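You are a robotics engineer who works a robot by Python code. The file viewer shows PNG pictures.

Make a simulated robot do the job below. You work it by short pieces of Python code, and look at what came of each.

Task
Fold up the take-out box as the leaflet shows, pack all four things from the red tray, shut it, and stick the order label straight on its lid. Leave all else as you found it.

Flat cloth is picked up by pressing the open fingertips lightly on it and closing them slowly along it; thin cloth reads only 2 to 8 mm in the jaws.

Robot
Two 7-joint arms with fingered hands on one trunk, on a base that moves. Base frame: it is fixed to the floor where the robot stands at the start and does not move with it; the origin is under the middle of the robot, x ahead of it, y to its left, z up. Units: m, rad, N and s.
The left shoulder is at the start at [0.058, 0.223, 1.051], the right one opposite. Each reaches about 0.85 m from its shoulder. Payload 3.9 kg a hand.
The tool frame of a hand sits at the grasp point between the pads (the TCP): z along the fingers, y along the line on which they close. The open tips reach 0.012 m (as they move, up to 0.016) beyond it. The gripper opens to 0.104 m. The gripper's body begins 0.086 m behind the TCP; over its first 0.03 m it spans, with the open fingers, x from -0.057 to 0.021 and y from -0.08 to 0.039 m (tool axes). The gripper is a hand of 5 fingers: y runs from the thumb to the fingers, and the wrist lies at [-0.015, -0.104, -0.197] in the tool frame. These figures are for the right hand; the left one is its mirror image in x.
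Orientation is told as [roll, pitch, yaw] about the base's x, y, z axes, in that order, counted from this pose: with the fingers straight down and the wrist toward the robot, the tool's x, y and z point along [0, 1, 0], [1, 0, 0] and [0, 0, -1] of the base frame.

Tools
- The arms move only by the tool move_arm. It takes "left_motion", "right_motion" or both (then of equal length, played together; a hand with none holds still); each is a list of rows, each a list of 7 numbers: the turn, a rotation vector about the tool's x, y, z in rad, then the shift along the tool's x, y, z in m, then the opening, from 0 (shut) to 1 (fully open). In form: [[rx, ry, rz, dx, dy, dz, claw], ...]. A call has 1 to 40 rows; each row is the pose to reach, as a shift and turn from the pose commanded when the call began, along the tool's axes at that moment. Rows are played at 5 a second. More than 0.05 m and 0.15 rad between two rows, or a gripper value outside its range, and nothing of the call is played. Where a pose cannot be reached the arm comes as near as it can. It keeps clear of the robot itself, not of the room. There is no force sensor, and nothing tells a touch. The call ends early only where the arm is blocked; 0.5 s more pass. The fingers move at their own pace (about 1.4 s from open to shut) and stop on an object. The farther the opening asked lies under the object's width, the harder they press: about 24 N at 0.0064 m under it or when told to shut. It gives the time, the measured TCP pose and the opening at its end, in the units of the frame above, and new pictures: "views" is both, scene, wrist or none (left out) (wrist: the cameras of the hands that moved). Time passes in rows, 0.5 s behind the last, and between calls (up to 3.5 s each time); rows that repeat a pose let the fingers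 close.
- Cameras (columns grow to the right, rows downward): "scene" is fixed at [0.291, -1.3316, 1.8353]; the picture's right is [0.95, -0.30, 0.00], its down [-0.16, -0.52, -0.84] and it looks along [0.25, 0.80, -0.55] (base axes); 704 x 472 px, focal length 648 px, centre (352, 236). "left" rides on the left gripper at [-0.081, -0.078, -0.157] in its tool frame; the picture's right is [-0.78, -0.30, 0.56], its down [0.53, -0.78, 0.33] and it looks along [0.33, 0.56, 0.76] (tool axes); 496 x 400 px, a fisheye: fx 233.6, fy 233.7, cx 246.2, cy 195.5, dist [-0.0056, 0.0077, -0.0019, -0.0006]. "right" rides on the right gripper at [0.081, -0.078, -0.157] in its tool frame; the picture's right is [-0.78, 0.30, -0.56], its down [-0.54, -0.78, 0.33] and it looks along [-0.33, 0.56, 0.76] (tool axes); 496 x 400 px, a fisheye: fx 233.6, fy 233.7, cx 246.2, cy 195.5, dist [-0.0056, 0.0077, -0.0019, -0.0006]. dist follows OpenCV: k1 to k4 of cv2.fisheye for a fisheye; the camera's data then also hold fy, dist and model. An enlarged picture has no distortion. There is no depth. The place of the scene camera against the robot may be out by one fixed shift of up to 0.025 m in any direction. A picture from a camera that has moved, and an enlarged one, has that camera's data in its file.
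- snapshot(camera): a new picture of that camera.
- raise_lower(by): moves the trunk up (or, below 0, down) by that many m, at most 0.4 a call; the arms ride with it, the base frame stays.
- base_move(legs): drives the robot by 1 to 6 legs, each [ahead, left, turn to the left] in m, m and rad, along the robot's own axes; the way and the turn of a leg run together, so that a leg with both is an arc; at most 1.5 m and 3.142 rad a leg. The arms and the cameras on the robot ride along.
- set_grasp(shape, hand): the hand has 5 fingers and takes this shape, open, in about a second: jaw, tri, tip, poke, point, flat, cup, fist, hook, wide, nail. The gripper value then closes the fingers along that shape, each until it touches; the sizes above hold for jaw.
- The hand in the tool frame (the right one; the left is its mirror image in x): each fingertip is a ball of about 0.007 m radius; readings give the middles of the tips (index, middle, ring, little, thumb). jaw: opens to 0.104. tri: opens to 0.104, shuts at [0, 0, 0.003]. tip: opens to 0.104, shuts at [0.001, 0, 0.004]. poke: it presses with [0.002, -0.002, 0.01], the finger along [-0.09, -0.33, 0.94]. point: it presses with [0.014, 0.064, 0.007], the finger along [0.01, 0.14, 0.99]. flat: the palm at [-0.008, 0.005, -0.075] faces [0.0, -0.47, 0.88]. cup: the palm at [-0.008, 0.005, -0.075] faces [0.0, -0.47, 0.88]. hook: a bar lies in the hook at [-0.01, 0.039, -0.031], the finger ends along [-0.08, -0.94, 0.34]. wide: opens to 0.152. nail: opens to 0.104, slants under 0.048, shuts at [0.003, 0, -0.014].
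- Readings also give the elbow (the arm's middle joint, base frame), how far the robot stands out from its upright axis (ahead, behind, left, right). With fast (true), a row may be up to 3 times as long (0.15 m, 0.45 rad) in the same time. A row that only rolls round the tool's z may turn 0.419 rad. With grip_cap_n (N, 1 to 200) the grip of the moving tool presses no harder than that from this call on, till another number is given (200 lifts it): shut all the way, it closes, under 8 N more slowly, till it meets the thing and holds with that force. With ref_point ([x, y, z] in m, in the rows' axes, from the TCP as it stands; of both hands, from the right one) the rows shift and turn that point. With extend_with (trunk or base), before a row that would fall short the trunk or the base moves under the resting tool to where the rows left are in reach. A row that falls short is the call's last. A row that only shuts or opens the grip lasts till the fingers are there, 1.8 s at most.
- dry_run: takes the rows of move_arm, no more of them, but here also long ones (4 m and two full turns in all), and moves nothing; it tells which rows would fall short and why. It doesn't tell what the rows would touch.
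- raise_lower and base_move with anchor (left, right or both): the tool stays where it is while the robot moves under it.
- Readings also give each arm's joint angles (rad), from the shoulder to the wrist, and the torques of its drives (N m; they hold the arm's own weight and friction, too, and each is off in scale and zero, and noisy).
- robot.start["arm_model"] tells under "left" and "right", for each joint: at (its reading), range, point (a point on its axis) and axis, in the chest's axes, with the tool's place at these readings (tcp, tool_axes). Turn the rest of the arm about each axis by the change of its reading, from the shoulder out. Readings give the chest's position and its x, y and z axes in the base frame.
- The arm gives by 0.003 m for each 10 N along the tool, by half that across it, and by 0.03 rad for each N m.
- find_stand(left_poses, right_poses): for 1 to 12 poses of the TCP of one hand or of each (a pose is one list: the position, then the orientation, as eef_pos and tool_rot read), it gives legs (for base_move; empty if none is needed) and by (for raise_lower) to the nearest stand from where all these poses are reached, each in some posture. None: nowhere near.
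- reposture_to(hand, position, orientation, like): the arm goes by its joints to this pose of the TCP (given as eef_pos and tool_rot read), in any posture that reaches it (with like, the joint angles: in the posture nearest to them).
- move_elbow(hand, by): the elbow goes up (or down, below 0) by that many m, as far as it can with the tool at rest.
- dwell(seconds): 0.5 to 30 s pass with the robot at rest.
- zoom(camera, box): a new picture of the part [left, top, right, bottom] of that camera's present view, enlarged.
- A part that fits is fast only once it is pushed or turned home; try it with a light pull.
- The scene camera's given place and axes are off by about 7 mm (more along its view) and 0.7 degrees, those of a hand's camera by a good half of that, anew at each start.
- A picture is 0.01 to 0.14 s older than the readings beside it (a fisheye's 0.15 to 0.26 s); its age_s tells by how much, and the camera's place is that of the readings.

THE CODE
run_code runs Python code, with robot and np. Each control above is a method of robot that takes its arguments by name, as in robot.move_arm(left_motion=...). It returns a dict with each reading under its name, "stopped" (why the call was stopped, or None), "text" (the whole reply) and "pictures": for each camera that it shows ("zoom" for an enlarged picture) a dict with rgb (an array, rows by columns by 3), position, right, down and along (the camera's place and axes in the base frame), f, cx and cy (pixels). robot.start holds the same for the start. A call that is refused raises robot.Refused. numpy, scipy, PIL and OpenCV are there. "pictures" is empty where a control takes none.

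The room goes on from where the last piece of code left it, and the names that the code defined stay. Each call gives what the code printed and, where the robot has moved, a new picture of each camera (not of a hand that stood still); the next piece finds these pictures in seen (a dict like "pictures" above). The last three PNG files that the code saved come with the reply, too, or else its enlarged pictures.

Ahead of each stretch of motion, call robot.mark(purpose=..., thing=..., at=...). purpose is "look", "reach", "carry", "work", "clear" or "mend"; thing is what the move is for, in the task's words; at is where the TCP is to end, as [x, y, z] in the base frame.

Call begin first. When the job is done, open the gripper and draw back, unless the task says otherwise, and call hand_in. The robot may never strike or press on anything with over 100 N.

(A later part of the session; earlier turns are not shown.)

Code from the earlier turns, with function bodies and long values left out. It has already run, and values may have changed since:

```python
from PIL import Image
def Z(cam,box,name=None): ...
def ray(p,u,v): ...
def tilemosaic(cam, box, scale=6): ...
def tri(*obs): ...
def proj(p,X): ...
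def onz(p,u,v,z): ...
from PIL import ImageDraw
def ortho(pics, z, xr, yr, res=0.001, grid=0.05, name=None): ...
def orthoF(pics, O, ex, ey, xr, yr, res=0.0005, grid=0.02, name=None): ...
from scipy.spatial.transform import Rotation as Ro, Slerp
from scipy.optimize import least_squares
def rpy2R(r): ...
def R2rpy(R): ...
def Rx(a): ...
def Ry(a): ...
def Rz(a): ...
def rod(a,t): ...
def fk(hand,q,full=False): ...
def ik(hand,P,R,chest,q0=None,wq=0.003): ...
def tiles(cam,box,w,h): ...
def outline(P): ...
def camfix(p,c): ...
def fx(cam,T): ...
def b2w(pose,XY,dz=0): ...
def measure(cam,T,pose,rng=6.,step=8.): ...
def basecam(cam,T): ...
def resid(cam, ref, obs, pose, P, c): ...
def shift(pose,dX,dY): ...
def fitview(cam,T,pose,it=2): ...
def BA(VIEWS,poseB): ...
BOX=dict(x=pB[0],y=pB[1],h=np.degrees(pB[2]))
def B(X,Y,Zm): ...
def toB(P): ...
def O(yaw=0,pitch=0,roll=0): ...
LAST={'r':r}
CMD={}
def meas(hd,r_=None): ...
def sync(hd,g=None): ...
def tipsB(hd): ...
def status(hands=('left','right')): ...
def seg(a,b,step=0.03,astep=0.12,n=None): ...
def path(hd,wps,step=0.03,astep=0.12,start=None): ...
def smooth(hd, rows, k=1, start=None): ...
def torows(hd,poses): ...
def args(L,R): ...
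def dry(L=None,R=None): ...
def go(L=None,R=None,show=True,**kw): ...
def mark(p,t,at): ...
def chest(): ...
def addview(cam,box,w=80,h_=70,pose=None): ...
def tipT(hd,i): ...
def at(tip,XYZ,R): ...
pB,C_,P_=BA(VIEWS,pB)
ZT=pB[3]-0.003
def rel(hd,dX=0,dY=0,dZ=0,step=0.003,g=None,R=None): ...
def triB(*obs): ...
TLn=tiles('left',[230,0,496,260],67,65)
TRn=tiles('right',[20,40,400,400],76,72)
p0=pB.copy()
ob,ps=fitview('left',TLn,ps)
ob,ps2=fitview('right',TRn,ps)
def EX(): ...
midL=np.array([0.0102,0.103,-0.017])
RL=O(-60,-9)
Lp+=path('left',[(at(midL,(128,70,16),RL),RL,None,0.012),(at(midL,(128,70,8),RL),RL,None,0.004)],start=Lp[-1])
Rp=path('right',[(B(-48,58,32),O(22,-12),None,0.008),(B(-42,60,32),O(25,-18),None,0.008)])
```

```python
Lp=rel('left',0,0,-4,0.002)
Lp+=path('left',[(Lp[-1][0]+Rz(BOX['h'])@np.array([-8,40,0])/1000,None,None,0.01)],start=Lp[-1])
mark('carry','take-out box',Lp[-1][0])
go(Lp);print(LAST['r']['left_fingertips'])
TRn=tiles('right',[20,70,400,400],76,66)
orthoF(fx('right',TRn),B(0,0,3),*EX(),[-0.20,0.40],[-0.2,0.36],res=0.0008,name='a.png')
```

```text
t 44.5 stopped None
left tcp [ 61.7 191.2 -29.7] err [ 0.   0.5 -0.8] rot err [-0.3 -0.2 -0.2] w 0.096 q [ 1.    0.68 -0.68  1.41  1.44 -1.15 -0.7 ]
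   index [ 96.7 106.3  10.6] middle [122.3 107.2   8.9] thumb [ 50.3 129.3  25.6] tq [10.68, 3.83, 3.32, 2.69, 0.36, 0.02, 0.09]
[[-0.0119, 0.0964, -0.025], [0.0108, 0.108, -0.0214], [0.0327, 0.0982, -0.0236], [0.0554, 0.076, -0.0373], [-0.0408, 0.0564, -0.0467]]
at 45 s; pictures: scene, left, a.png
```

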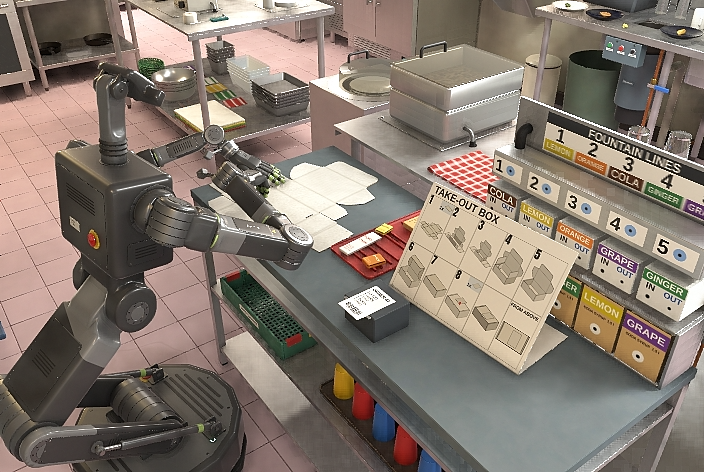

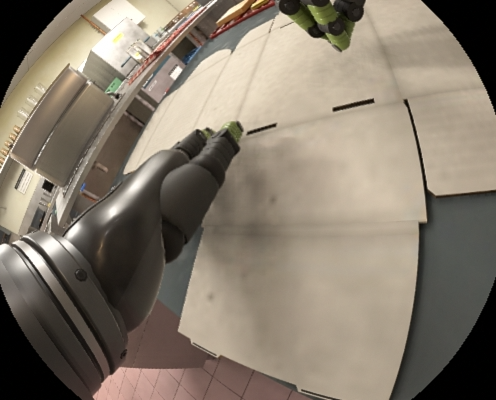

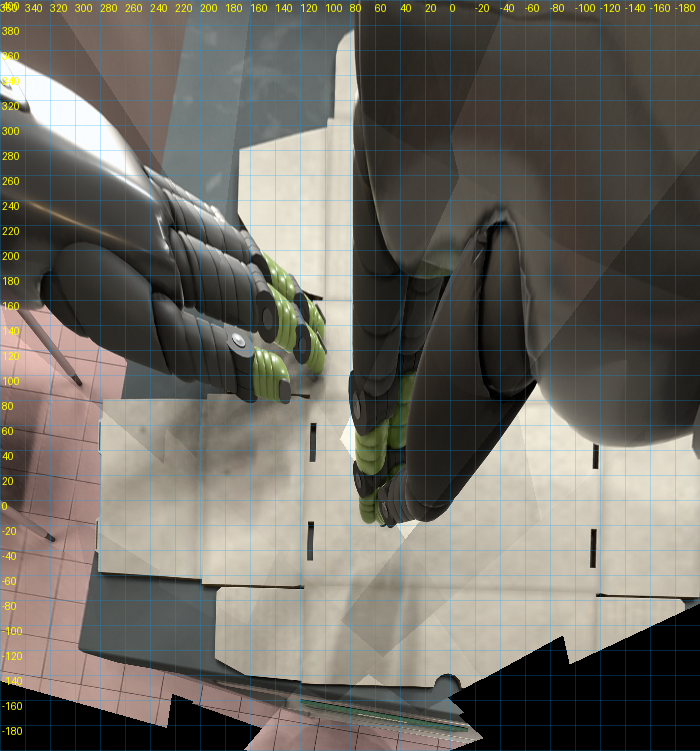

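```python
idxR=np.array([0.0066,0.0043,0.0054]);RR=O(20,-18)
RL=O(-50,-9)
Lp=smooth('left',path('left',[(CMD['left'][0]+[0,0,0.03],None,None,0.015),(at(midL,(170,285,55),RL),RL,None,0.025)]))
Rp=smooth('right',path('right',[(at(idxR,(116,-204,30),RR),RR,None,0.035)]))
Rp+=path('right',[(at(idxR,(118,-205,14),RR),RR,None,0.01),(at(idxR,(118,-205,6.5),RR),RR,None,0.004)],start=Rp[-1])
dry(Lp,Rp)
mark('reach','take-out box',Rp[-1][0])
go(Lp,Rp);print(LAST['r']['right_fingertips'])
Z('right',[190,180,290,280],'a.png')
```

```text
every row is in reach
left fingertips at the last pose, as now bent (base frame): [[0.591, 0.75, 0.85], [0.61, 0.768, 0.848], [0.609, 0.791, 0.849], [0.595, 0.821, 0.858], [0.54, 0.739, 0.865]]
right fingertips at the last pose, as now bent (base frame): [[0.795, 0.311, 0.798], [0.806, 0.298, 0.798], [0.819, 0.289, 0.801], [0.829, 0.277, 0.813], [0.797, 0.303, 0.799]]
t 47.6 stopped None
left tcp [ 98.5 355.4  20.9] err [ 0.   1.1 -1.2] rot err [-0.4 -0.  -0.4] w 0.096 q [ 1.14  0.8  -0.58  1.07  1.57 -1.29 -0.9 ]
   index [147.7 277.7  61. ] middle [171.4 283.8  56.3] thumb [ 98.1 292.5  76.2] tq [11.45, 4.75, 3.6, 3.19, 1.19, 0.42, 0.05]
right tcp [ 114.7 -213.8   11.7] err [-0.1 -0.6  1.3] rot err [-0.1  0.4 -0.2] w 0.0 q [ 1.22  0.86 -1.11  1.64  0.83 -0.75  0.51]
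   index [ 117.4 -206.3    9.3] middle [ 121.1 -223.2    9. ] thumb [ 116.5 -214.3   10.7] tq [13.97, 3.99, 7.59, 1.77, -0.5, 0.88, 0.09]
[[0.0061, 0.0041, 0.0038], [-0.011, 0.0019, 0.0034], [-0.027, 0.0036, 0.0021], [-0.0424, 0.0049, -0.012], [-0.0011, 0.0011, 0.0013]]
at 48 s; pictures: scene, right, left, a.png
```

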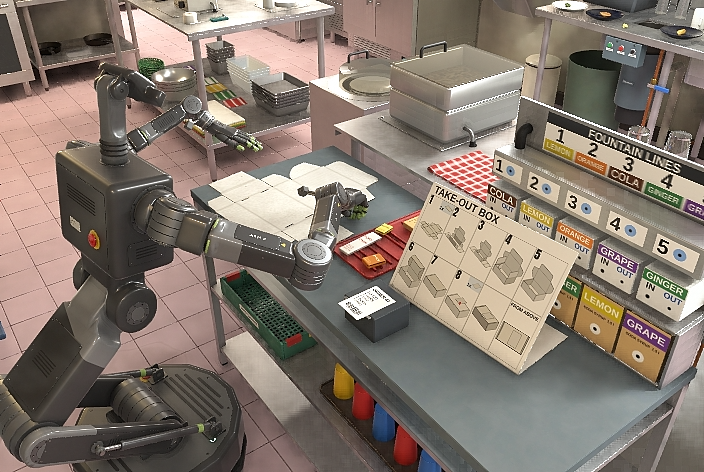

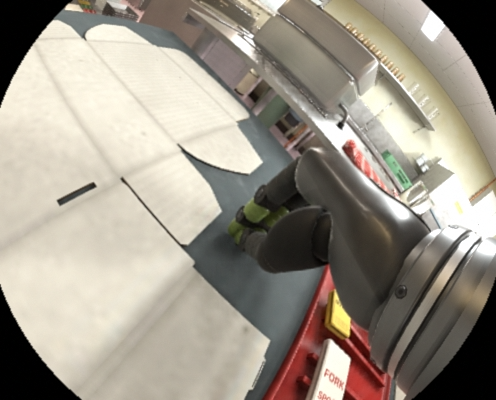

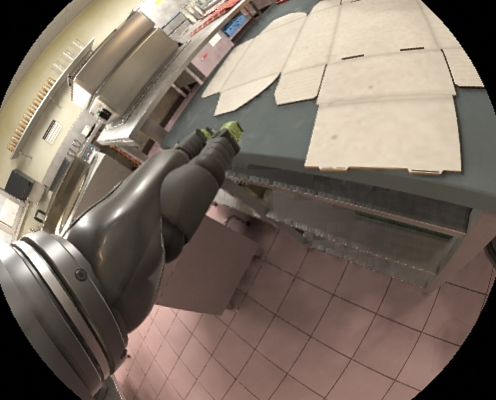

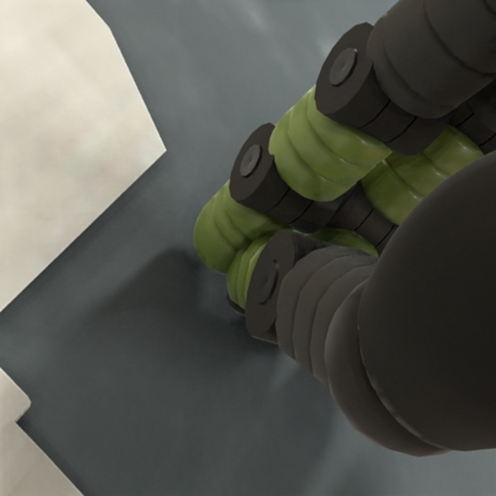

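```python
Rp=rel('right',0,8,-1.8,0.005)
Rp+=path('right',[(Rp[-1][0]+Rz(BOX['h'])@np.array([-1,10,0])/1000,None,None,0.005),(Rp[-1][0]+Rz(BOX['h'])@np.array([-18,108,0])/1000,None,None,0.011)],start=Rp[-1])
mark('carry','take-out box',Rp[-1][0])
go(None,Rp)
TRn=tiles('right',[0,10,300,400],75,66);TLn=tiles('left',[180,0,496,300],79,75)
orthoF(fx('right',TRn),B(0,0,3),*EX(),[-0.20,0.40],[-0.22,0.42],res=0.0008,name='a.png')
orthoF(fx('left',TLn),B(0,0,3),*EX(),[-0.20,0.40],[-0.22,0.42],res=0.0008,name='b.png')
```

```text
t 51.1 stopped None
right tcp [ 95.9 -98.5  11.8] err [-1.  -1.3  3.2] rot err [-0.   0.2 -0.2] w 0.0 q [ 1.21  0.63 -1.14  1.72  0.55 -0.96  0.77]
   index [ 98.6 -91.    9.4] middle [ 102.  -108.8    9.2] thumb [ 97.6 -99.   10.9] tq [13.41, 1.78, 5.77, 1.76, 0.01, 0.53, 0.05]
at 51 s; pictures: scene, right, a.png, b.png
```

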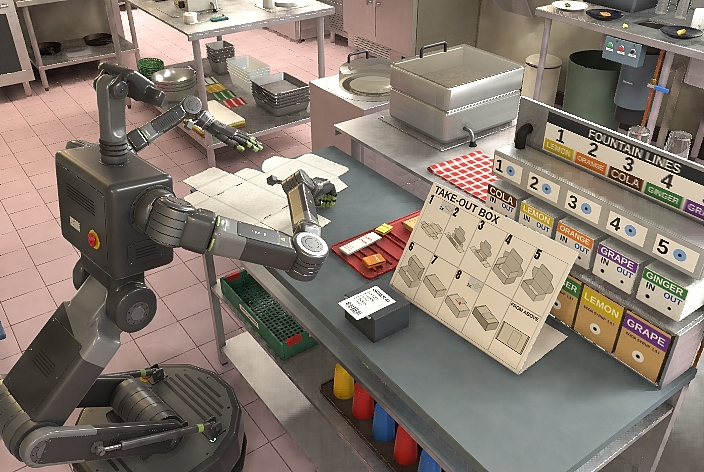

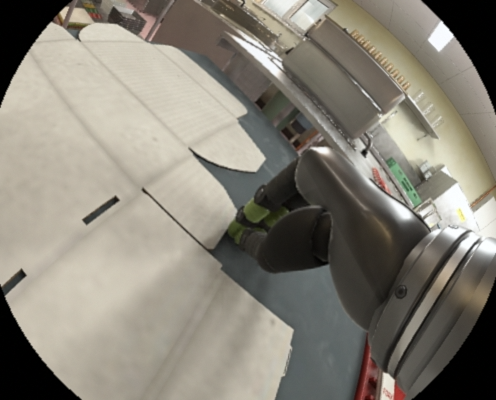

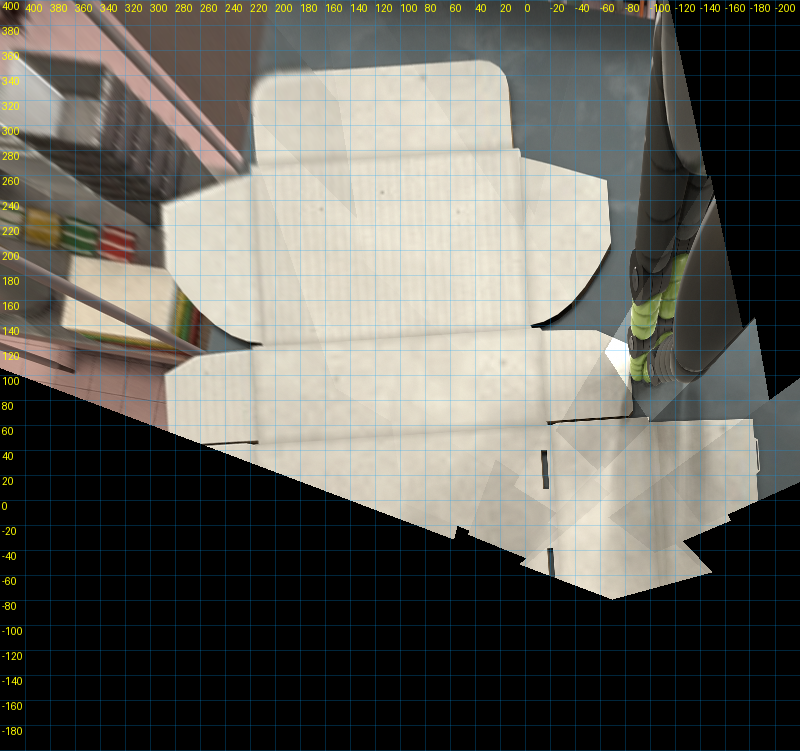

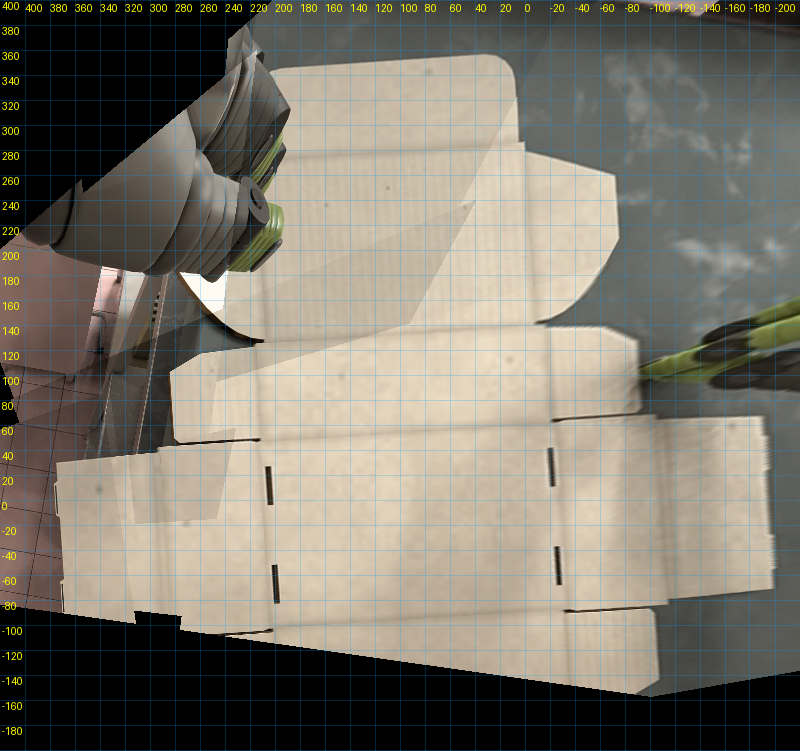

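```python
EDGE=dict(left=(B(-118,304,0),B(300,228,0)),front=(B(-119,304,0),B(-172,0,0)))
p0=shift(pB,-20,92);p0[2]+=np.radians(3.7)
ob,ps=fitview('left',TLn,p0);ob,ps=fitview('left',TLn,ps);print(toB([ps[0],ps[1],ps[3]]),np.degrees(ps[2]-pB[2]))
ob,ps2=fitview('right',TRn,ps);ob,ps2=fitview('right',TRn,ps2);print(toB([ps2[0],ps2[1],ps2[3]]),np.degrees(ps2[2]-pB[2]))
pB1=(ps+ps2)/2
BOX.update(x=pB1[0],y=pB1[1],h=np.degrees(pB1[2]));print(BOX)
for k,v in EDGE.items():print(k,toB(v[0]).round(0),toB(v[1]).round(0))
status()
orthoF(fx('scene',tiles('scene',[170,130,400,270],115,70)),B(0,0,3),*EX(),[-0.20,0.40],[-0.32,0.32],res=0.0007,name='a.png')
```

```text
left 122 [0.5312 0.5068 0.5654 0.7948] 0.11
left 123 [0.5312 0.5068 0.5653 0.7948] 0.11
[-20.69579949  91.856997     4.75452221] 3.770131348604935
right 96 [0.5293 0.5069 0.5651 0.7936] 0.14
right 96 [0.5293 0.5069 0.565  0.7936] 0.14
[-22.33588459  92.85447367   3.53235039] 3.7527553439704993
{'x': np.float64(0.5302452885570228), 'y': np.float64(0.5068649836326764), 'h': np.float64(32.38256545941438)}
left [-82. 218.   0.] [330. 114.   0.]
front [-83. 218.   0.] [-156.  -82.    0.]
t 51.1 stopped None
left tcp [137.1 254.7  20.7] err [ 0.1  1.2 -1.4] rot err [-0.4 -0.  -0.4] w 0.096 q [ 1.14  0.8  -0.58  1.07  1.57 -1.29 -0.9 ]
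   index [181.  174.   60.8] middle [205.1 178.5  56.1] thumb [132.5 191.9  76. ] tq [11.29, 4.53, 3.57, 2.98, 1.21, 0.45, 0.04]
right tcp [ 104.6 -198.1   11.8] err [-1.  -1.2  3.2] rot err [-0.   0.2 -0.2] w 0.0 q [ 1.21  0.63 -1.14  1.72  0.55 -0.96  0.77]
   index [ 107.8 -190.8    9.4] middle [ 110.1 -208.8    9.2] thumb [ 106.3 -198.8   10.9] tq [13.41, 1.78, 5.77, 1.76, 0.01, 0.53, 0.05]
at 51 s; pictures: a.png
```

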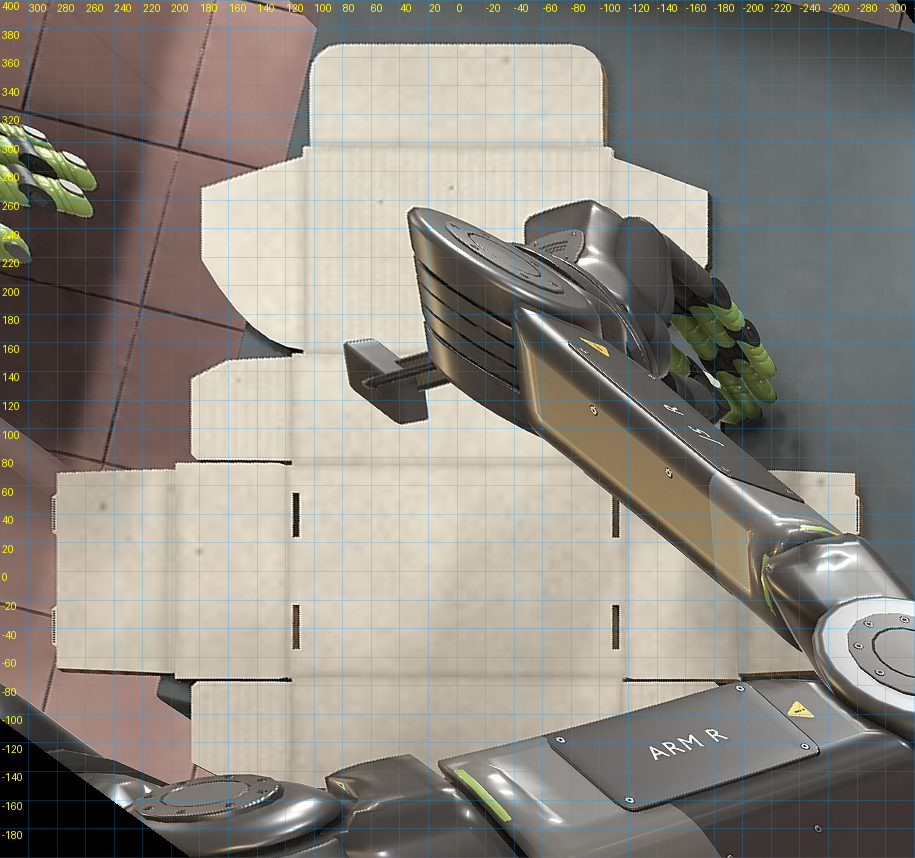

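```python
sync('left');sync('right')
midL=np.array([0.0108,0.1045,-0.0185]);idxL=np.array([-0.0113,0.0945,-0.023])
RR=O(18,-18)
Rp=path('right',[(B(104,-201,22),None,None,0.012)])
Rp=smooth('right',Rp+path('right',[(B(-15,-18,34),RR,None,0.035)],start=Rp[-1]))
Rp+=path('right',[(B(-15,-15,18),RR,None,0.01),(B(-15,-15,10),RR,None,0.004)],start=Rp[-1])
RL=O(-52,-12)
Lp=smooth('left',path('left',[(at(midL,(208,205,40),RL),RL,None,0.015),(at(midL,(212,202,-22),RL),RL,None,0.015),(at(midL,(236,163,-20),RL),RL,None,0.012)]))
dry(Lp,Rp)
mark('reach','take-out box',Lp[-1][0])
go(Lp,Rp);print(LAST['r']['left_fingertips'])
Z('left',[170,70,330,230],'a.png');Z('scene',[195,115,335,215],'b.png')
```

```text
every row is in reach
left fingertips at the last pose, as now bent (base frame): [[0.627, 0.753, 0.774], [0.644, 0.77, 0.77], [0.643, 0.794, 0.773], [0.628, 0.823, 0.782], [0.576, 0.74, 0.787]]
right fingertips at the last pose, as now bent (base frame): [[0.525, 0.495, 0.794], [0.536, 0.481, 0.794], [0.549, 0.473, 0.797], [0.559, 0.461, 0.81], [0.527, 0.487, 0.796]]
t 53.9 stopped None
left tcp [168.  234.7 -59.2] err [1.  0.8 0.6] rot err [0.3 0.3 0.4] w 0.096 q [ 1.09  0.66 -0.56  0.86  1.54 -1.13 -1.06]
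   index [214.  157.1 -15.4] middle [238.  162.5 -19.3] thumb [164.2 173.3  -2.3] tq [12.85, 3.46, 2.95, 3.73, 1.54, 0.38, 0.02]
right tcp [-12.2 -13.   12.8] err [2.8 2.  2.8] rot err [ 0.3 -0.3 -0.2] w 0.0 q [ 1.16  0.25 -1.28  1.95  0.2  -1.42  1.09]
   index [-9.2 -5.7 10.4] middle [ -5.9 -23.6   9.9] thumb [-12.  -14.1  12.9] tq [7.42, -1.5, 1.74, 0.63, 0.95, 0.14, 0.08]
[[-0.0119, 0.0964, -0.025], [0.0103, 0.106, -0.0189], [0.0327, 0.0982, -0.0236], [0.0554, 0.076, -0.0373], [-0.0408, 0.0564, -0.0467]]
at 54 s; pictures: scene, right, left, a.png, b.png
```

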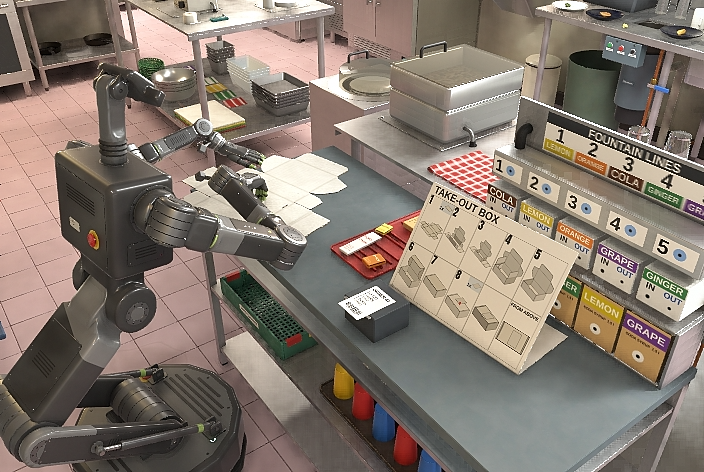

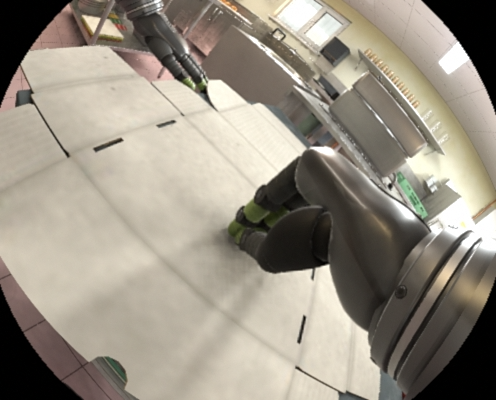

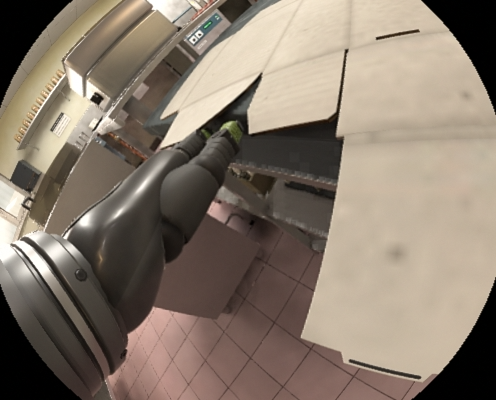

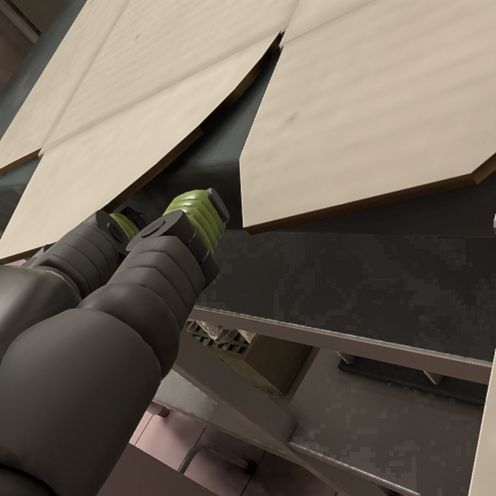

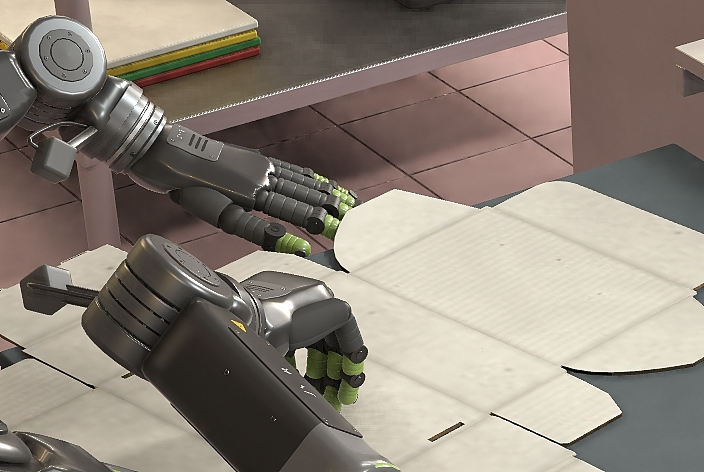

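```python
def lidpose(th,r=150,o=9.5,Y=None,yaw=None,pitch=None):
    t=np.radians(th)
    Y=np.interp(th,[0,6,20,40],[156,154,138,132]) if Y is None else Y
    yaw=np.interp(th,[0,20,60,90],[-52,-54,-70,-80]) if yaw is None else yaw
    pitch=np.interp(th,[0,20,60],[-12,-22,-26]) if pitch is None else pitch
    R=O(yaw,pitch);return (at(idxL,(73.5+r*np.cos(t)+o*np.sin(t),Y,1.5+r*np.sin(t)-o*np.cos(t)),R),R,CMD['left'][2])
Lp=[lidpose(th,r=np.interp(th,[0,15],[141,150])) for th in (0,3,6,10,14,18,22,26,30,35)]
dry(Lp)
mark('work','take-out box',Lp[-1][0])
go(Lp);status(['right'])
Z('scene',[195,85,395,235],'b.png')
```

```text
every row is in reach
left fingertips at the last pose, as now bent (base frame): [[0.631, 0.727, 0.871], [0.651, 0.741, 0.87], [0.653, 0.765, 0.871], [0.641, 0.797, 0.875], [0.577, 0.722, 0.875]]
t 56.2 stopped None
left tcp [173.9 205.8  22. ] err [ 1.1 -0.5  1. ] rot err [ 0.3 -0.   0.5] w 0.096 q [ 1.15  0.66 -0.48  0.88  1.71 -1.24 -1.17]
   index [203.4 132.6  83. ] middle [228.1 133.5  81.4] thumb [155.3 156.3  87. ] tq [14.12, 2.99, 3.24, 4.67, 2.45, 0.22, 0.11]
t 56.2 stopped None
right tcp [-13.  -15.5  12.6] err [ 2.  -0.5  2.6] rot err [ 0.3 -0.3 -0.2] w 0.0 q [ 1.15  0.26 -1.28  1.95  0.2  -1.42  1.09]
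   index [-10.   -8.2  10.2] middle [ -6.6 -26.1   9.7] thumb [-11.2 -18.1  13.1] tq [7.75, -0.48, 2.05, 0.82, 1.08, 0.12, 0.1]
at 56 s; pictures: scene, left, b.png
```

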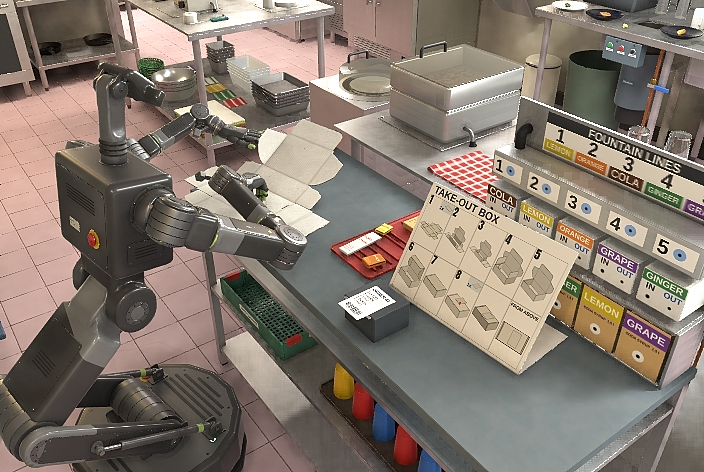

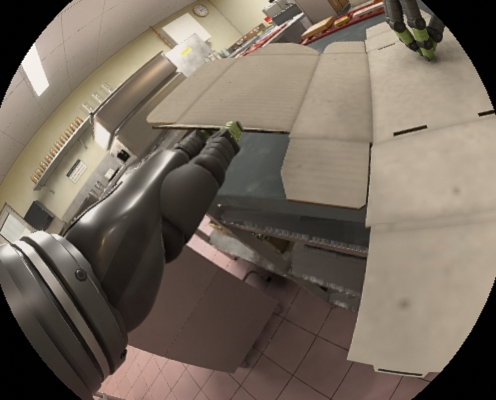

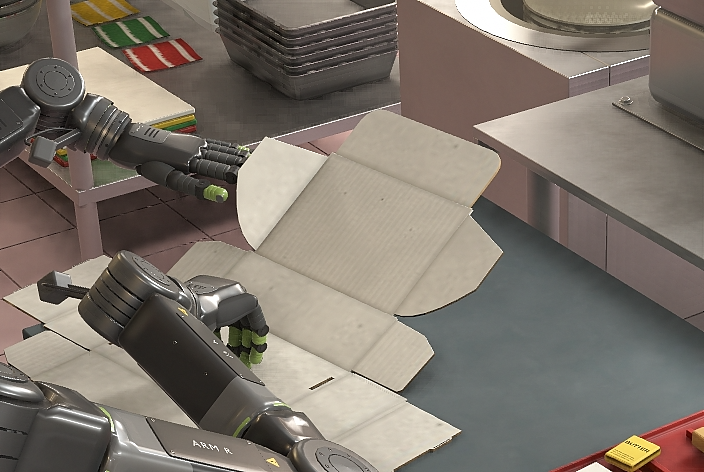

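```python
def T4(R=np.eye(3),t=(0,0,0)):
    M=np.eye(4);M[:3,:3]=R;M[:3,3]=t;return M
def hinge(p,ax,deg):
    R=Ro.from_rotvec(np.array(ax,float)*np.radians(deg)).as_matrix();p=np.array([p[0],p[1],1.5]);return T4(R,p-R@p)
# name: parent, hinge point, axis, outline
PAN={'floor':(None,None,None,[(-74.3,-117),(-74.3,117),(74.3,117),(74.3,-117)]),
 'front':('floor',(-74.3,0),(0,1,0),[(-74.3,-115),(-152.3,-115),(-152.3,-10.6),(-145,-8),(-141.7,0),(-145,8),(-152.3,10.6),(-152.3,115),(-74.3,115)]),
 'back':('floor',(74.3,0),(0,-1,0),[(74.3,-115),(152.7,-115),(152.7,115),(74.3,115)]),
 'lid':('back',(152.7,0),(0,-1,0),[(152.7,-106.5),(298,-106.5),(298,106.5),(152.7,106.5)]),
 'tuck':('lid',(298,0),(0,-1,0),[(298,-102.6),(347,-102.6),(355,-101),(362.5,-96),(367,-89),(368.7,-81),(368.7,81),(367,89),(362.5,96),(355,101),(347,102.6),(298,102.6)])}
for s,n in ((1,'L'),(-1,'R')):
    m=lambda L:[(x,s*y) for x,y in L]
    PAN['ef'+n]=('front',(0,s*115),(s,0,0),m([(-77,115),(-77,181),(-81,185.1),(-134,185.1),(-147.2,160),(-150.3,115)]))
    PAN['eb'+n]=('back',(0,s*115),(s,0,0),m([(77,115),(77,181),(81,185.1),(134,185.1),(147.3,160),(150.1,115)]))
    PAN['dust'+n]=('lid',(0,s*106.5),(s,0,0),m([(154.5,106.5),(156.5,117),(162,129),(170.5,141),(183,153),(198,164.5),(216.5,176.2),(266.8,176.2),(290.9,106.5)]))
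    PAN['side'+n]=('floor',(0,s*117),(s,0,0),m([(-75.4,117),(-75.4,196.5),(75.4,196.5),(75.4,117)]))
    PAN['rim'+n]=('side'+n,(0,s*196.5),(s,0,0),m([(-71.6,196.5),(-71.3,203.6),(71.3,203.6),(71.6,196.5)]))
    PAN['in'+n]=('rim'+n,(0,s*203.6),(s,0,0),m([(-71.3,203.6),(-68.4,279.4),(-54,279.4),(-52,283),(-26,283),(-24,279.4),(24,279.4),(26,283),(52,283),(54,279.4),(68.4,279.4),(71.3,203.6)]))
ANG={k:0. for k in PAN if k!='floor'};ANG.update(dx=0.,dy=0.,dz=0.,dh=0.,rx=0.,ry=0.)
def frames(A):
    F={'floor':T4(Rz(A['dh'])@Ry(A['ry'])@Rx(A['rx']),(A['dx'],A['dy'],A['dz']))}
    for k,(par,p,ax,_) in PAN.items():
        if par:F[k]=F[par]@hinge(p,ax,A[k])
    return F
def ppt(F,k,x,y,z=1.5): return (F[k]@[x,y,z,1])[:3]
def Bv(Q): return np.array([BOX['x'],BOX['y'],ZT])+np.asarray(Q)/1000.@Rz(BOX['h']).T
def overlay(cam,z,A=None,name=None,labels=False,pts=None,only=None):
    A=A or ANG;F=frames(A);p=fx(cam,z);I=Image.fromarray(z['rgb']).convert('RGB');d=ImageDraw.Draw(I,'RGBA')
    for k,(_,_,_,ol) in PAN.items():
        if only and k not in only:continue
        Q=np.array([ppt(F,k,*q) for q in ol+[ol[0]]])
        Qd=np.concatenate([np.linspace(a,b,8) for a,b in zip(Q[:-1],Q[1:])]);W3=Bv(Qd)
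        ok=((W3-p['position'])@p['along']>0.02);uv=proj(p,W3)
        for i in range(len(uv)-1):
            if ok[i] and ok[i+1] and np.abs(uv[i:i+2]).max()<5000:d.line([tuple(uv[i]),tuple(uv[i+1])],fill=(255,0,0,170))
    if pts is not None:
        for q in proj(p,Bv(np.array(pts))):d.ellipse([q[0]-3,q[1]-3,q[0]+3,q[1]+3],outline=(0,0,255))
    if name:I.save(name)
    return I
def fitA(picks,keys,A=None,prior=0.02):
    # picks: (cam, picture, u, v, panel, x, y)
    A=dict(A or ANG);x0=np.array([A[k] for k in keys])
    def f(x):
        A.update(zip(keys,x));F=frames(A);o=[]
        for cam,z,u,v,k,px,py in picks:
            p=fx(cam,z);o+=list(np.cross(Bv(ppt(F,k,px,py))-p['position'],ray(p,u,v))*1000)
        return np.r_[o,prior*(x-x0)]
    s=least_squares(f,x0,loss='soft_l1');f(s.x)
    print({k:round(A[k],1) for k in keys},'res',np.linalg.norm(s.fun[:3*len(picks)].reshape(-1,3),axis=1).round(1));return A
zs=Z('scene',[195,85,395,235])
pk=[('scene',zs,u,v,k,x,y) for u,v,k,x,y in [(400,391,'ebR',79,-183),(434,353,'ebR',134,-185),(396,318,'back',152.7,-115),(472,207,'lid',298,-106.5),(332,153,'lid',298,106.5),(267,138,'dustL',266.8,176.2),(239,166,'dustL',216.5,176.2),(503,250,'dustR',266.8,-176.2),(481,281,'dustR',216.5,-176.2),(353,371,'floor',75,-117),(460,429,'inR',68.4,-279.4),(377,110,'tuck',368.7,81),(492,149,'tuck',368.7,-81),(108,257,'inL',68.4,279.4),(4,298,'inL',-68.4,279.4)]]
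ANG=fitA(pk,['back','lid','tuck','dustL','dustR','dx','dy','dh','ry'])
overlay('scene',zs,name='a.png')
```

```text
{'back': np.float64(26.7), 'lid': np.float64(5.9), 'tuck': np.float64(3.3), 'dustL': np.float64(45.9), 'dustR': np.float64(2.2), 'dx': np.float64(4.5), 'dy': np.float64(4.4), 'dh': np.float64(-1.5), 'ry': np.float64(0.8)} res [0.4 1.  1.8 1.4 1.5 5.4 1.6 0.7 8.5 1.8 2.7 8.9 0.3 5.2 1.9]
at 56 s; pictures: a.png
```

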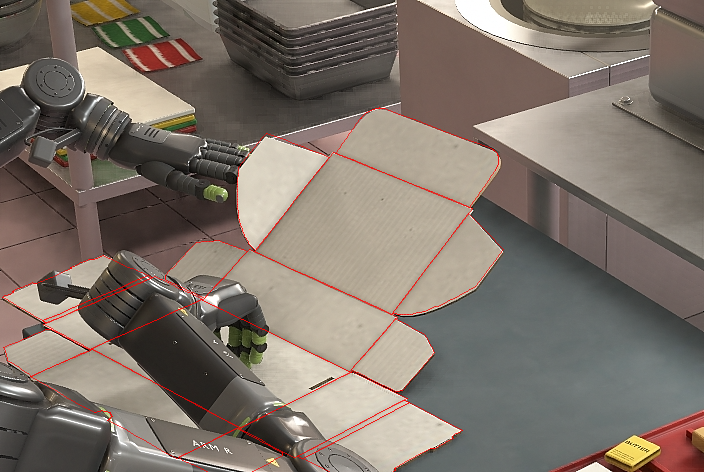

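```python
Lp=[lidpose(th,Y=np.interp(th,[35,60],[132,127])) for th in np.arange(40,81,5)]
mark('work','take-out box',Lp[-1][0])
go(Lp)
zs=Z('scene',[195,75,395,225],'b.png')
```

```text
t 58.8 stopped None
left tcp [104.  201.7  85.9] err [ 1.3 -0.7  0.4] rot err [-0.3 -0.1  0.4] w 0.0001 q [ 1.15  0.75 -0.45  1.04  1.88 -1.51 -1.2 ]
   index [109.4 124.7 151.5] middle [134.8 120.  149.6] thumb [ 71.6 163.  152.8] tq [11.72, 2.76, 2.83, 3.73, 1.99, -0.31, -0.06]
at 59 s; pictures: scene, left, b.png
```

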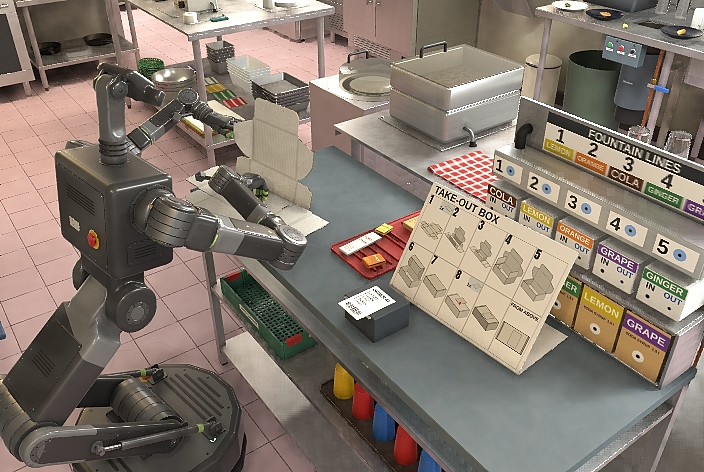

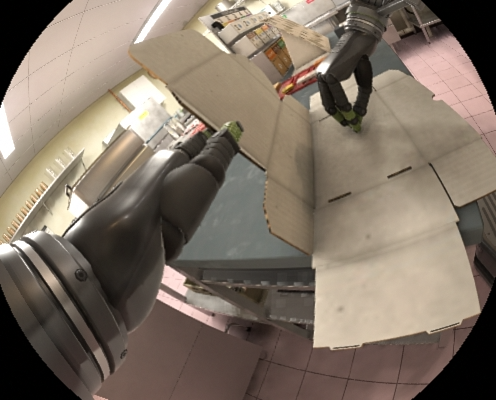

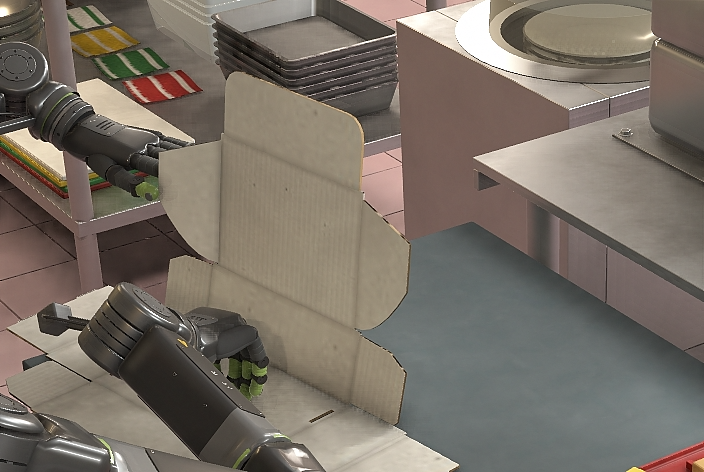

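```python
pk=[('scene',zs,u,v,k,x,y) for u,v,k,x,y in [(397,424,'ebR',79,-183),(405,373,'ebR',134,-185),(357,329,'back',152.7,-115),(361,191,'lid',298,-106.5),(222,133,'lid',298,106.5),(159,153,'dustL',266.8,176.2),(160,199,'dustL',216.5,176.2),(410,241,'dustR',266.8,-176.2),(407,291,'dustR',216.5,-176.2),(458,462,'inR',68.4,-279.4),(108,286,'inL',68.4,279.4),(7,328,'inL',-68.4,279.4),(170,259,'ebL',134,185),(236,72,'tuck',368.7,83)]]
A=dict(ANG);A.update(back=70)
ANG=fitA(pk,['back','lid','tuck','dustL','dustR','dx','dy','dh','ry'],A)
overlay('scene',zs,name='a.png')
zl=Z('left',[110,10,370,270]);overlay('left',zl,name='b.png')
print(LAST['r']['text'][:900])
```

```text
{'back': np.float64(76.1), 'lid': np.float64(6.2), 'tuck': np.float64(2.0), 'dustL': np.float64(27.7), 'dustR': np.float64(-1.4), 'dx': np.float64(3.8), 'dy': np.float64(3.4), 'dh': np.float64(-2.7), 'ry': np.float64(0.3)} res [1.1 0.2 3.8 0.6 0.9 2.7 3.4 1.5 0.3 3.3 0.5 1.  0.3 0.6]
time: 58.8
left_eef_pos: [0.51, 0.7329, 0.8759]
left_tool_rot: [-0.003, -0.458, -0.764]
left_width: 0.0001
left_shape: flat
left_fingertips: [[-0.0132, 0.0973, -0.0252], [0.0103, 0.106, -0.0189], [0.0327, 0.0982, -0.0236], [0.0554, 0.076, -0.0373], [-0.0408, 0.0564, -0.0467]]
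left_joint angles: [1.154, 0.752, -0.449, 1.037, 1.881, -1.511, -1.196]
left_joint torques: [11.72, 2.76, 2.83, 3.73, 1.99, -0.31, -0.06]
left_elbow: [0.1498, 0.6932, 0.9285]
right_eef_pos: [0.5276, 0.4864, 0.8026]
right_tool_rot: [-0.003, -0.321, 0.876]
right_width: 0.0
right_shape: jaw
right_fingertips: [[0.0061, 0.0041, 0.0038], [-0.012, 0.0018, 0.0036], [-0.027, 0.0036, 0.0021], [-0.0424, 0.0049, -0.012], [-0.003, 0.001, -0.0002]]
right_joint angles: [1.154, 0.255, -1.281, 1.95, 0.204, -1.421, 1.086]
right_joint torques: [8.02, -1.3, 2.34, 1.01, 1.04, 0.31, 0.07]
right_elbow: [0.5493, 0.0846, 0.8793]
left joints
at 59 s; pictures: a.png, b.png
```

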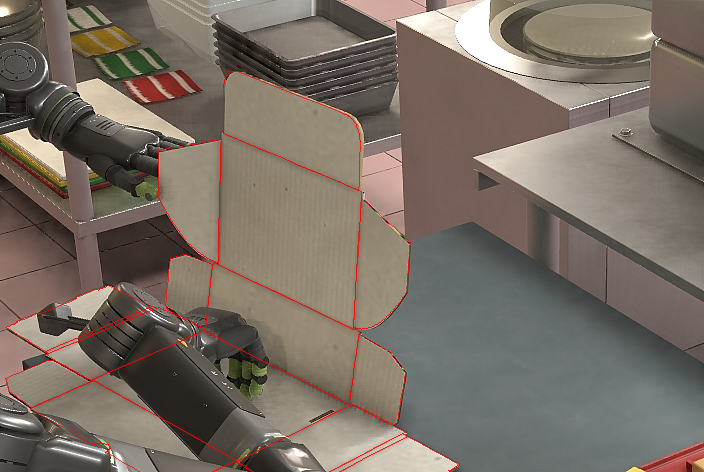

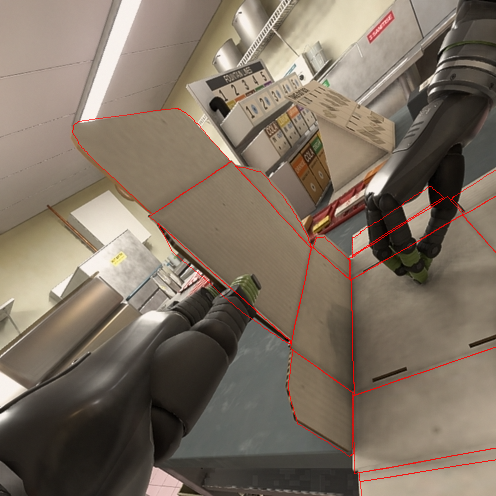

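```python
Lp=[lidpose(th,Y=127,yaw=np.interp(th,[80,107],[-77,-86])) for th in (85,90,95,99,103,106,108,108)]
mark('work','take-out box',Lp[-1][0])
go(Lp)
zs0=Z('scene',[195,75,395,225],'a.png')
Lp=[lidpose(th,Y=Y,yaw=-86) for th,Y in ((104,127),(99,128),(94,132),(90,145),(89,165),(89,190),(89,205))]
mark('clear','take-out box',Lp[-1][0])
go(Lp)
zs=Z('scene',[195,75,395,225],'b.png')
```

```text
t 61.2 stopped None
left tcp [ 43.2 201.   85.2] err [ 1.  -1.4  0.2] rot err [-0.1 -0.2  0.7] w 0.0001 q [ 1.03  0.83 -0.39  1.22  1.98 -1.6  -1.2 ]
   index [ 39.  125.3 146.1] middle [ 60.5 115.5 149. ] thumb [  2.6 168.2 151.9] tq [10.69, 3.38, 3.1, 3.84, 2.41, -0.19, 0.02]
t 63.7 stopped None
left tcp [ 92.2 280.9  88.5] err [ 0.6  0.5 -0.8] rot err [0.2 0.1 0.4] w 0.0001 q [ 1.39  0.71 -0.49  0.54  1.82 -1.86 -1.55]
   index [ 85.8 204.6 151. ] middle [109.2 194.7 151.6] thumb [ 54.6 247.9 155.6] tq [11.97, 2.88, 1.74, 3.72, 1.62, -0.14, 0.06]
at 64 s; pictures: scene, left, a.png, b.png
```

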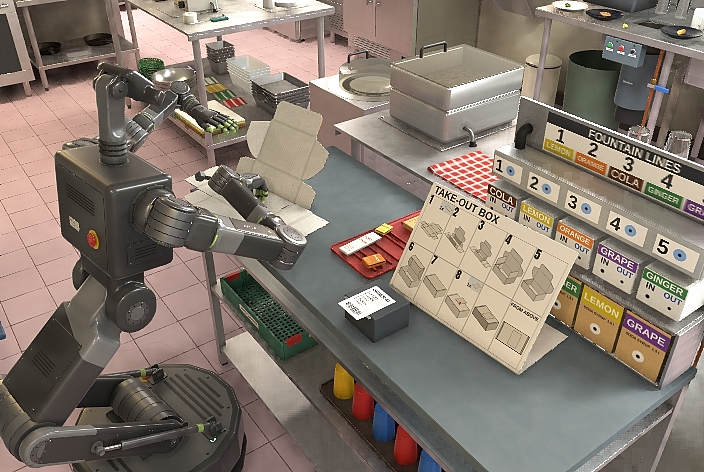

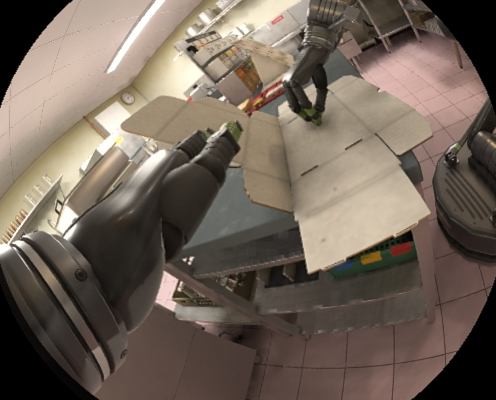

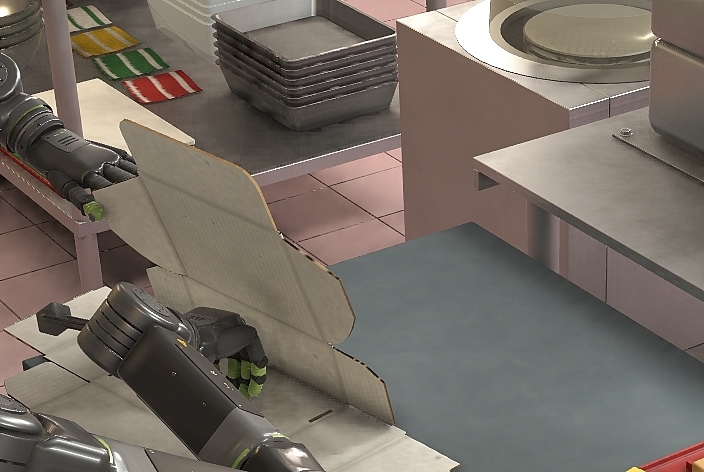

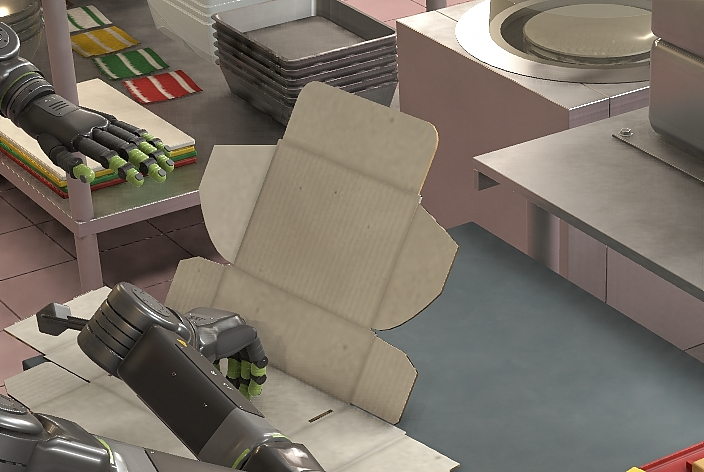

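```python
pk=[('scene',zs0,u,v,k,x,y) for u,v,k,x,y in [(394,424,'ebR',79,-183),(385,383,'ebR',134,-185),(332,345,'back',152.7,-115),(281,233,'lid',298,-106.5),(339,279,'dustR',266.8,-176.2),(355,318,'dustR',216.5,-176.2),(458,462,'inR',68.4,-279.4),(108,286,'inL',68.4,279.4),(5,328,'inL',-68.4,279.4),(146,269,'ebL',134,185),(127,120,'tuck',368.7,83),(92,193,'dustL',266.8,176.2)]]
A=dict(ANG);A.update(back=100)
Apk=fitA(pk,['back','lid','tuck','dustL','dustR','dx','dy','dh'],A)
pk=[('scene',zs,u,v,k,x,y) for u,v,k,x,y in [(398,424,'ebR',79,-183),(415,376,'ebR',134,-185),(373,331,'back',152.7,-115),(421,197,'lid',298,-106.5),(279,139,'lid',298,106.5),(214,145,'dustL',266.8,176.2),(199,190,'dustL',216.5,176.2),(457,247,'dustR',266.8,-176.2),(440,292,'dustR',216.5,-176.2),(458,462,'inR',68.4,-279.4),(108,286,'inL',68.4,279.4),(5,328,'inL',-68.4,279.4),(179,261,'ebL',134,185),(317,82,'tuck',368.7,81)]]
A=dict(ANG);A.update(back=60)
ANG=fitA(pk,['back','lid','tuck','dustL','dustR','dx','dy','dh'],A)
overlay('scene',zs,name='a.png');overlay('scene',zs0,Apk,name='b.png')
```

```text
{'back': np.float64(104.0), 'lid': np.float64(5.2), 'tuck': np.float64(1.4), 'dustL': np.float64(25.2), 'dustR': np.float64(0.4), 'dx': np.float64(3.6), 'dy': np.float64(3.3), 'dh': np.float64(-2.4)} res [0.6 0.8 0.6 1.6 0.4 0.2 3.2 1.  0.2 2.6 0.1 0.6]
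{'back': np.float64(61.8), 'lid': np.float64(-5.1), 'tuck': np.float64(3.3), 'dustL': np.float64(17.8), 'dustR': np.float64(-0.6), 'dx': np.float64(1.5), 'dy': np.float64(1.6), 'dh': np.float64(-2.5)} res [1.5 2.4 2.1 1.8 0.8 1.7 2.3 1.6 1.4 4.5 1.8 1.2 0.7 1.2]
at 64 s; pictures: a.png, b.png
```

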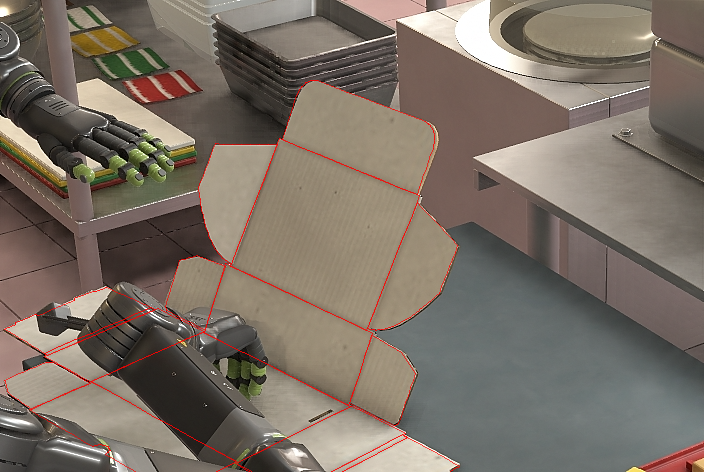

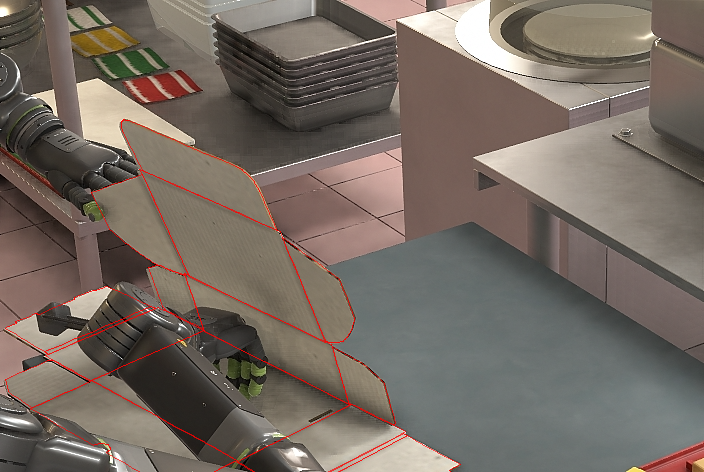

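```python
def pinch_pose(A,panel,x,y,zdir,tilt=0,back=0.,g=0.,flip=1,tipz=0.003):
    # fingers behind the panel (outer side), thumb on its inner side; zdir: tool z in the flat blank's axes
    F=frames(A)[panel];Rb=Rz(BOX['h'])@F[:3,:3]
    yv=-flip*Rb[:,2];zv=Rb@Rz(tilt)@np.array(zdir,float);R=np.stack([np.cross(yv,zv),yv,zv],1)
    return (Bv((F@[x,y,1.5,1])[:3])-zv*(tipz+back),R,g)
def lerpA(A,Bq,t): return {k:A[k]+(Bq.get(k,A[k])-A[k])*t for k in A}
A0=dict(ANG);A0.update(dx=2.5,dy=1.5)
A1=dict(A0);A1.update(back=120,lid=-42,dustL=-24)
q=np.array(LAST['r']['left_joint angles'])
for tilt in (0,-20,20):
  qq=q
  for t in (0,.5,1):
    P,R,_=pinch_pose(lerpA(A0,A1,t),'dustL',243,152,(0,-1,0),tilt)
    qq,e,mg=ik('left',P,R,chest(),qq);print(tilt,t,toB(P).round(0),'wrist',toB(P+R@[0.015,-0.104,-0.197]).round(0),round(e,3),round(mg,2),qq.round(2))
```

```text
0 0 [158. 148. 153.] wrist [ 24. 309. 229.] 0.0 0.49 [ 0.94  0.28  0.25  1.46  0.9  -1.52  1.21]
0 0.5 [120. 151. 162.] wrist [ 38. 358. 184.] 0.0 0.37 [ 0.95  0.27  0.41  1.27  1.23 -1.64  0.85]
0 1 [ 83. 149. 153.] wrist [ 75. 372. 142.] 0.0 0.14 [ 1.05  0.28  0.44  0.96  1.43 -1.87  0.49]
-20 0 [159. 147. 154.] wrist [ 64. 301. 285.] 0.0 0.62 [ 1.21  0.68 -0.43  1.26  1.31 -1.39  1.23]
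-20 0.5 [121. 151. 163.] wrist [ 64. 350. 248.] 0.0 0.56 [ 1.11  0.65 -0.25  1.17  1.59 -1.45  0.79]
-20 1 [ 83. 149. 154.] wrist [ 87. 365. 210.] 0.0 0.34 [ 1.13  0.58 -0.18  0.97  1.77 -1.66  0.35]
20 0 [158. 147. 152.] wrist [ -9. 294. 170.] 0.0 0.35 [ 0.87 -0.05  0.6   1.6   0.74 -1.45  1.15]
20 0.5 [120. 151. 161.] wrist [ 10. 342. 122.] 0.0 0.36 [ 0.92  0.    0.74  1.38  1.12 -1.65  0.9 ]
20 1 [ 83. 149. 152.] wrist [ 53. 357.  77.] 0.0 0.1 [ 1.01  0.08  0.79  1.02  1.33 -1.9   0.65]
at 64 s; pictures: none, as the robot has not moved
```

```python
Pg,Rg,_=pinch_pose(A0,'dustL',243,152,(0,-1,0),-20)
mark('reach','take-out box',Pg)
LAST['r']=robot.set_grasp(shape='jaw',hand='left');sync('left',1.0)
Lp=smooth('left',path('left',[(Pg-Rg[:,2]*0.075,Rg,0.5,0.025)],astep=0.14)+[(Pg-Rg[:,2]*0.055,Rg,.5),(Pg-Rg[:,2]*0.04,Rg,.5)])
dry(Lp)
go(Lp)
zl=Z('left',[130,60,390,320]);overlay('left',zl,A0,name='a.png');zs=Z('scene',[195,75,395,225]);overlay('scene',zs,name='b.png')
```

```text
every row is in reach
left fingertips at the last pose, as now bent (base frame): [[0.604, 0.782, 0.934], [0.593, 0.781, 0.921], [0.582, 0.787, 0.909], [0.558, 0.797, 0.909], [0.542, 0.705, 0.994]]
t 68.8 stopped None
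left tcp [156.6 181.  173. ] err [-1.9 -2.2  1.1] rot err [-0.1  0.1  0.2] w 0.0515 q [ 1.35  0.84 -0.7   1.22  1.55 -1.3   1.21]
   index [187.6 184.3 157.6] middle [177.  190.2 145.8] thumb [130.1 169.7 189.9] tq [11.57, 2.57, 4.07, 2.59, 0.83, 0.65, -0.03]
at 69 s; pictures: scene, left, a.png, b.png
```

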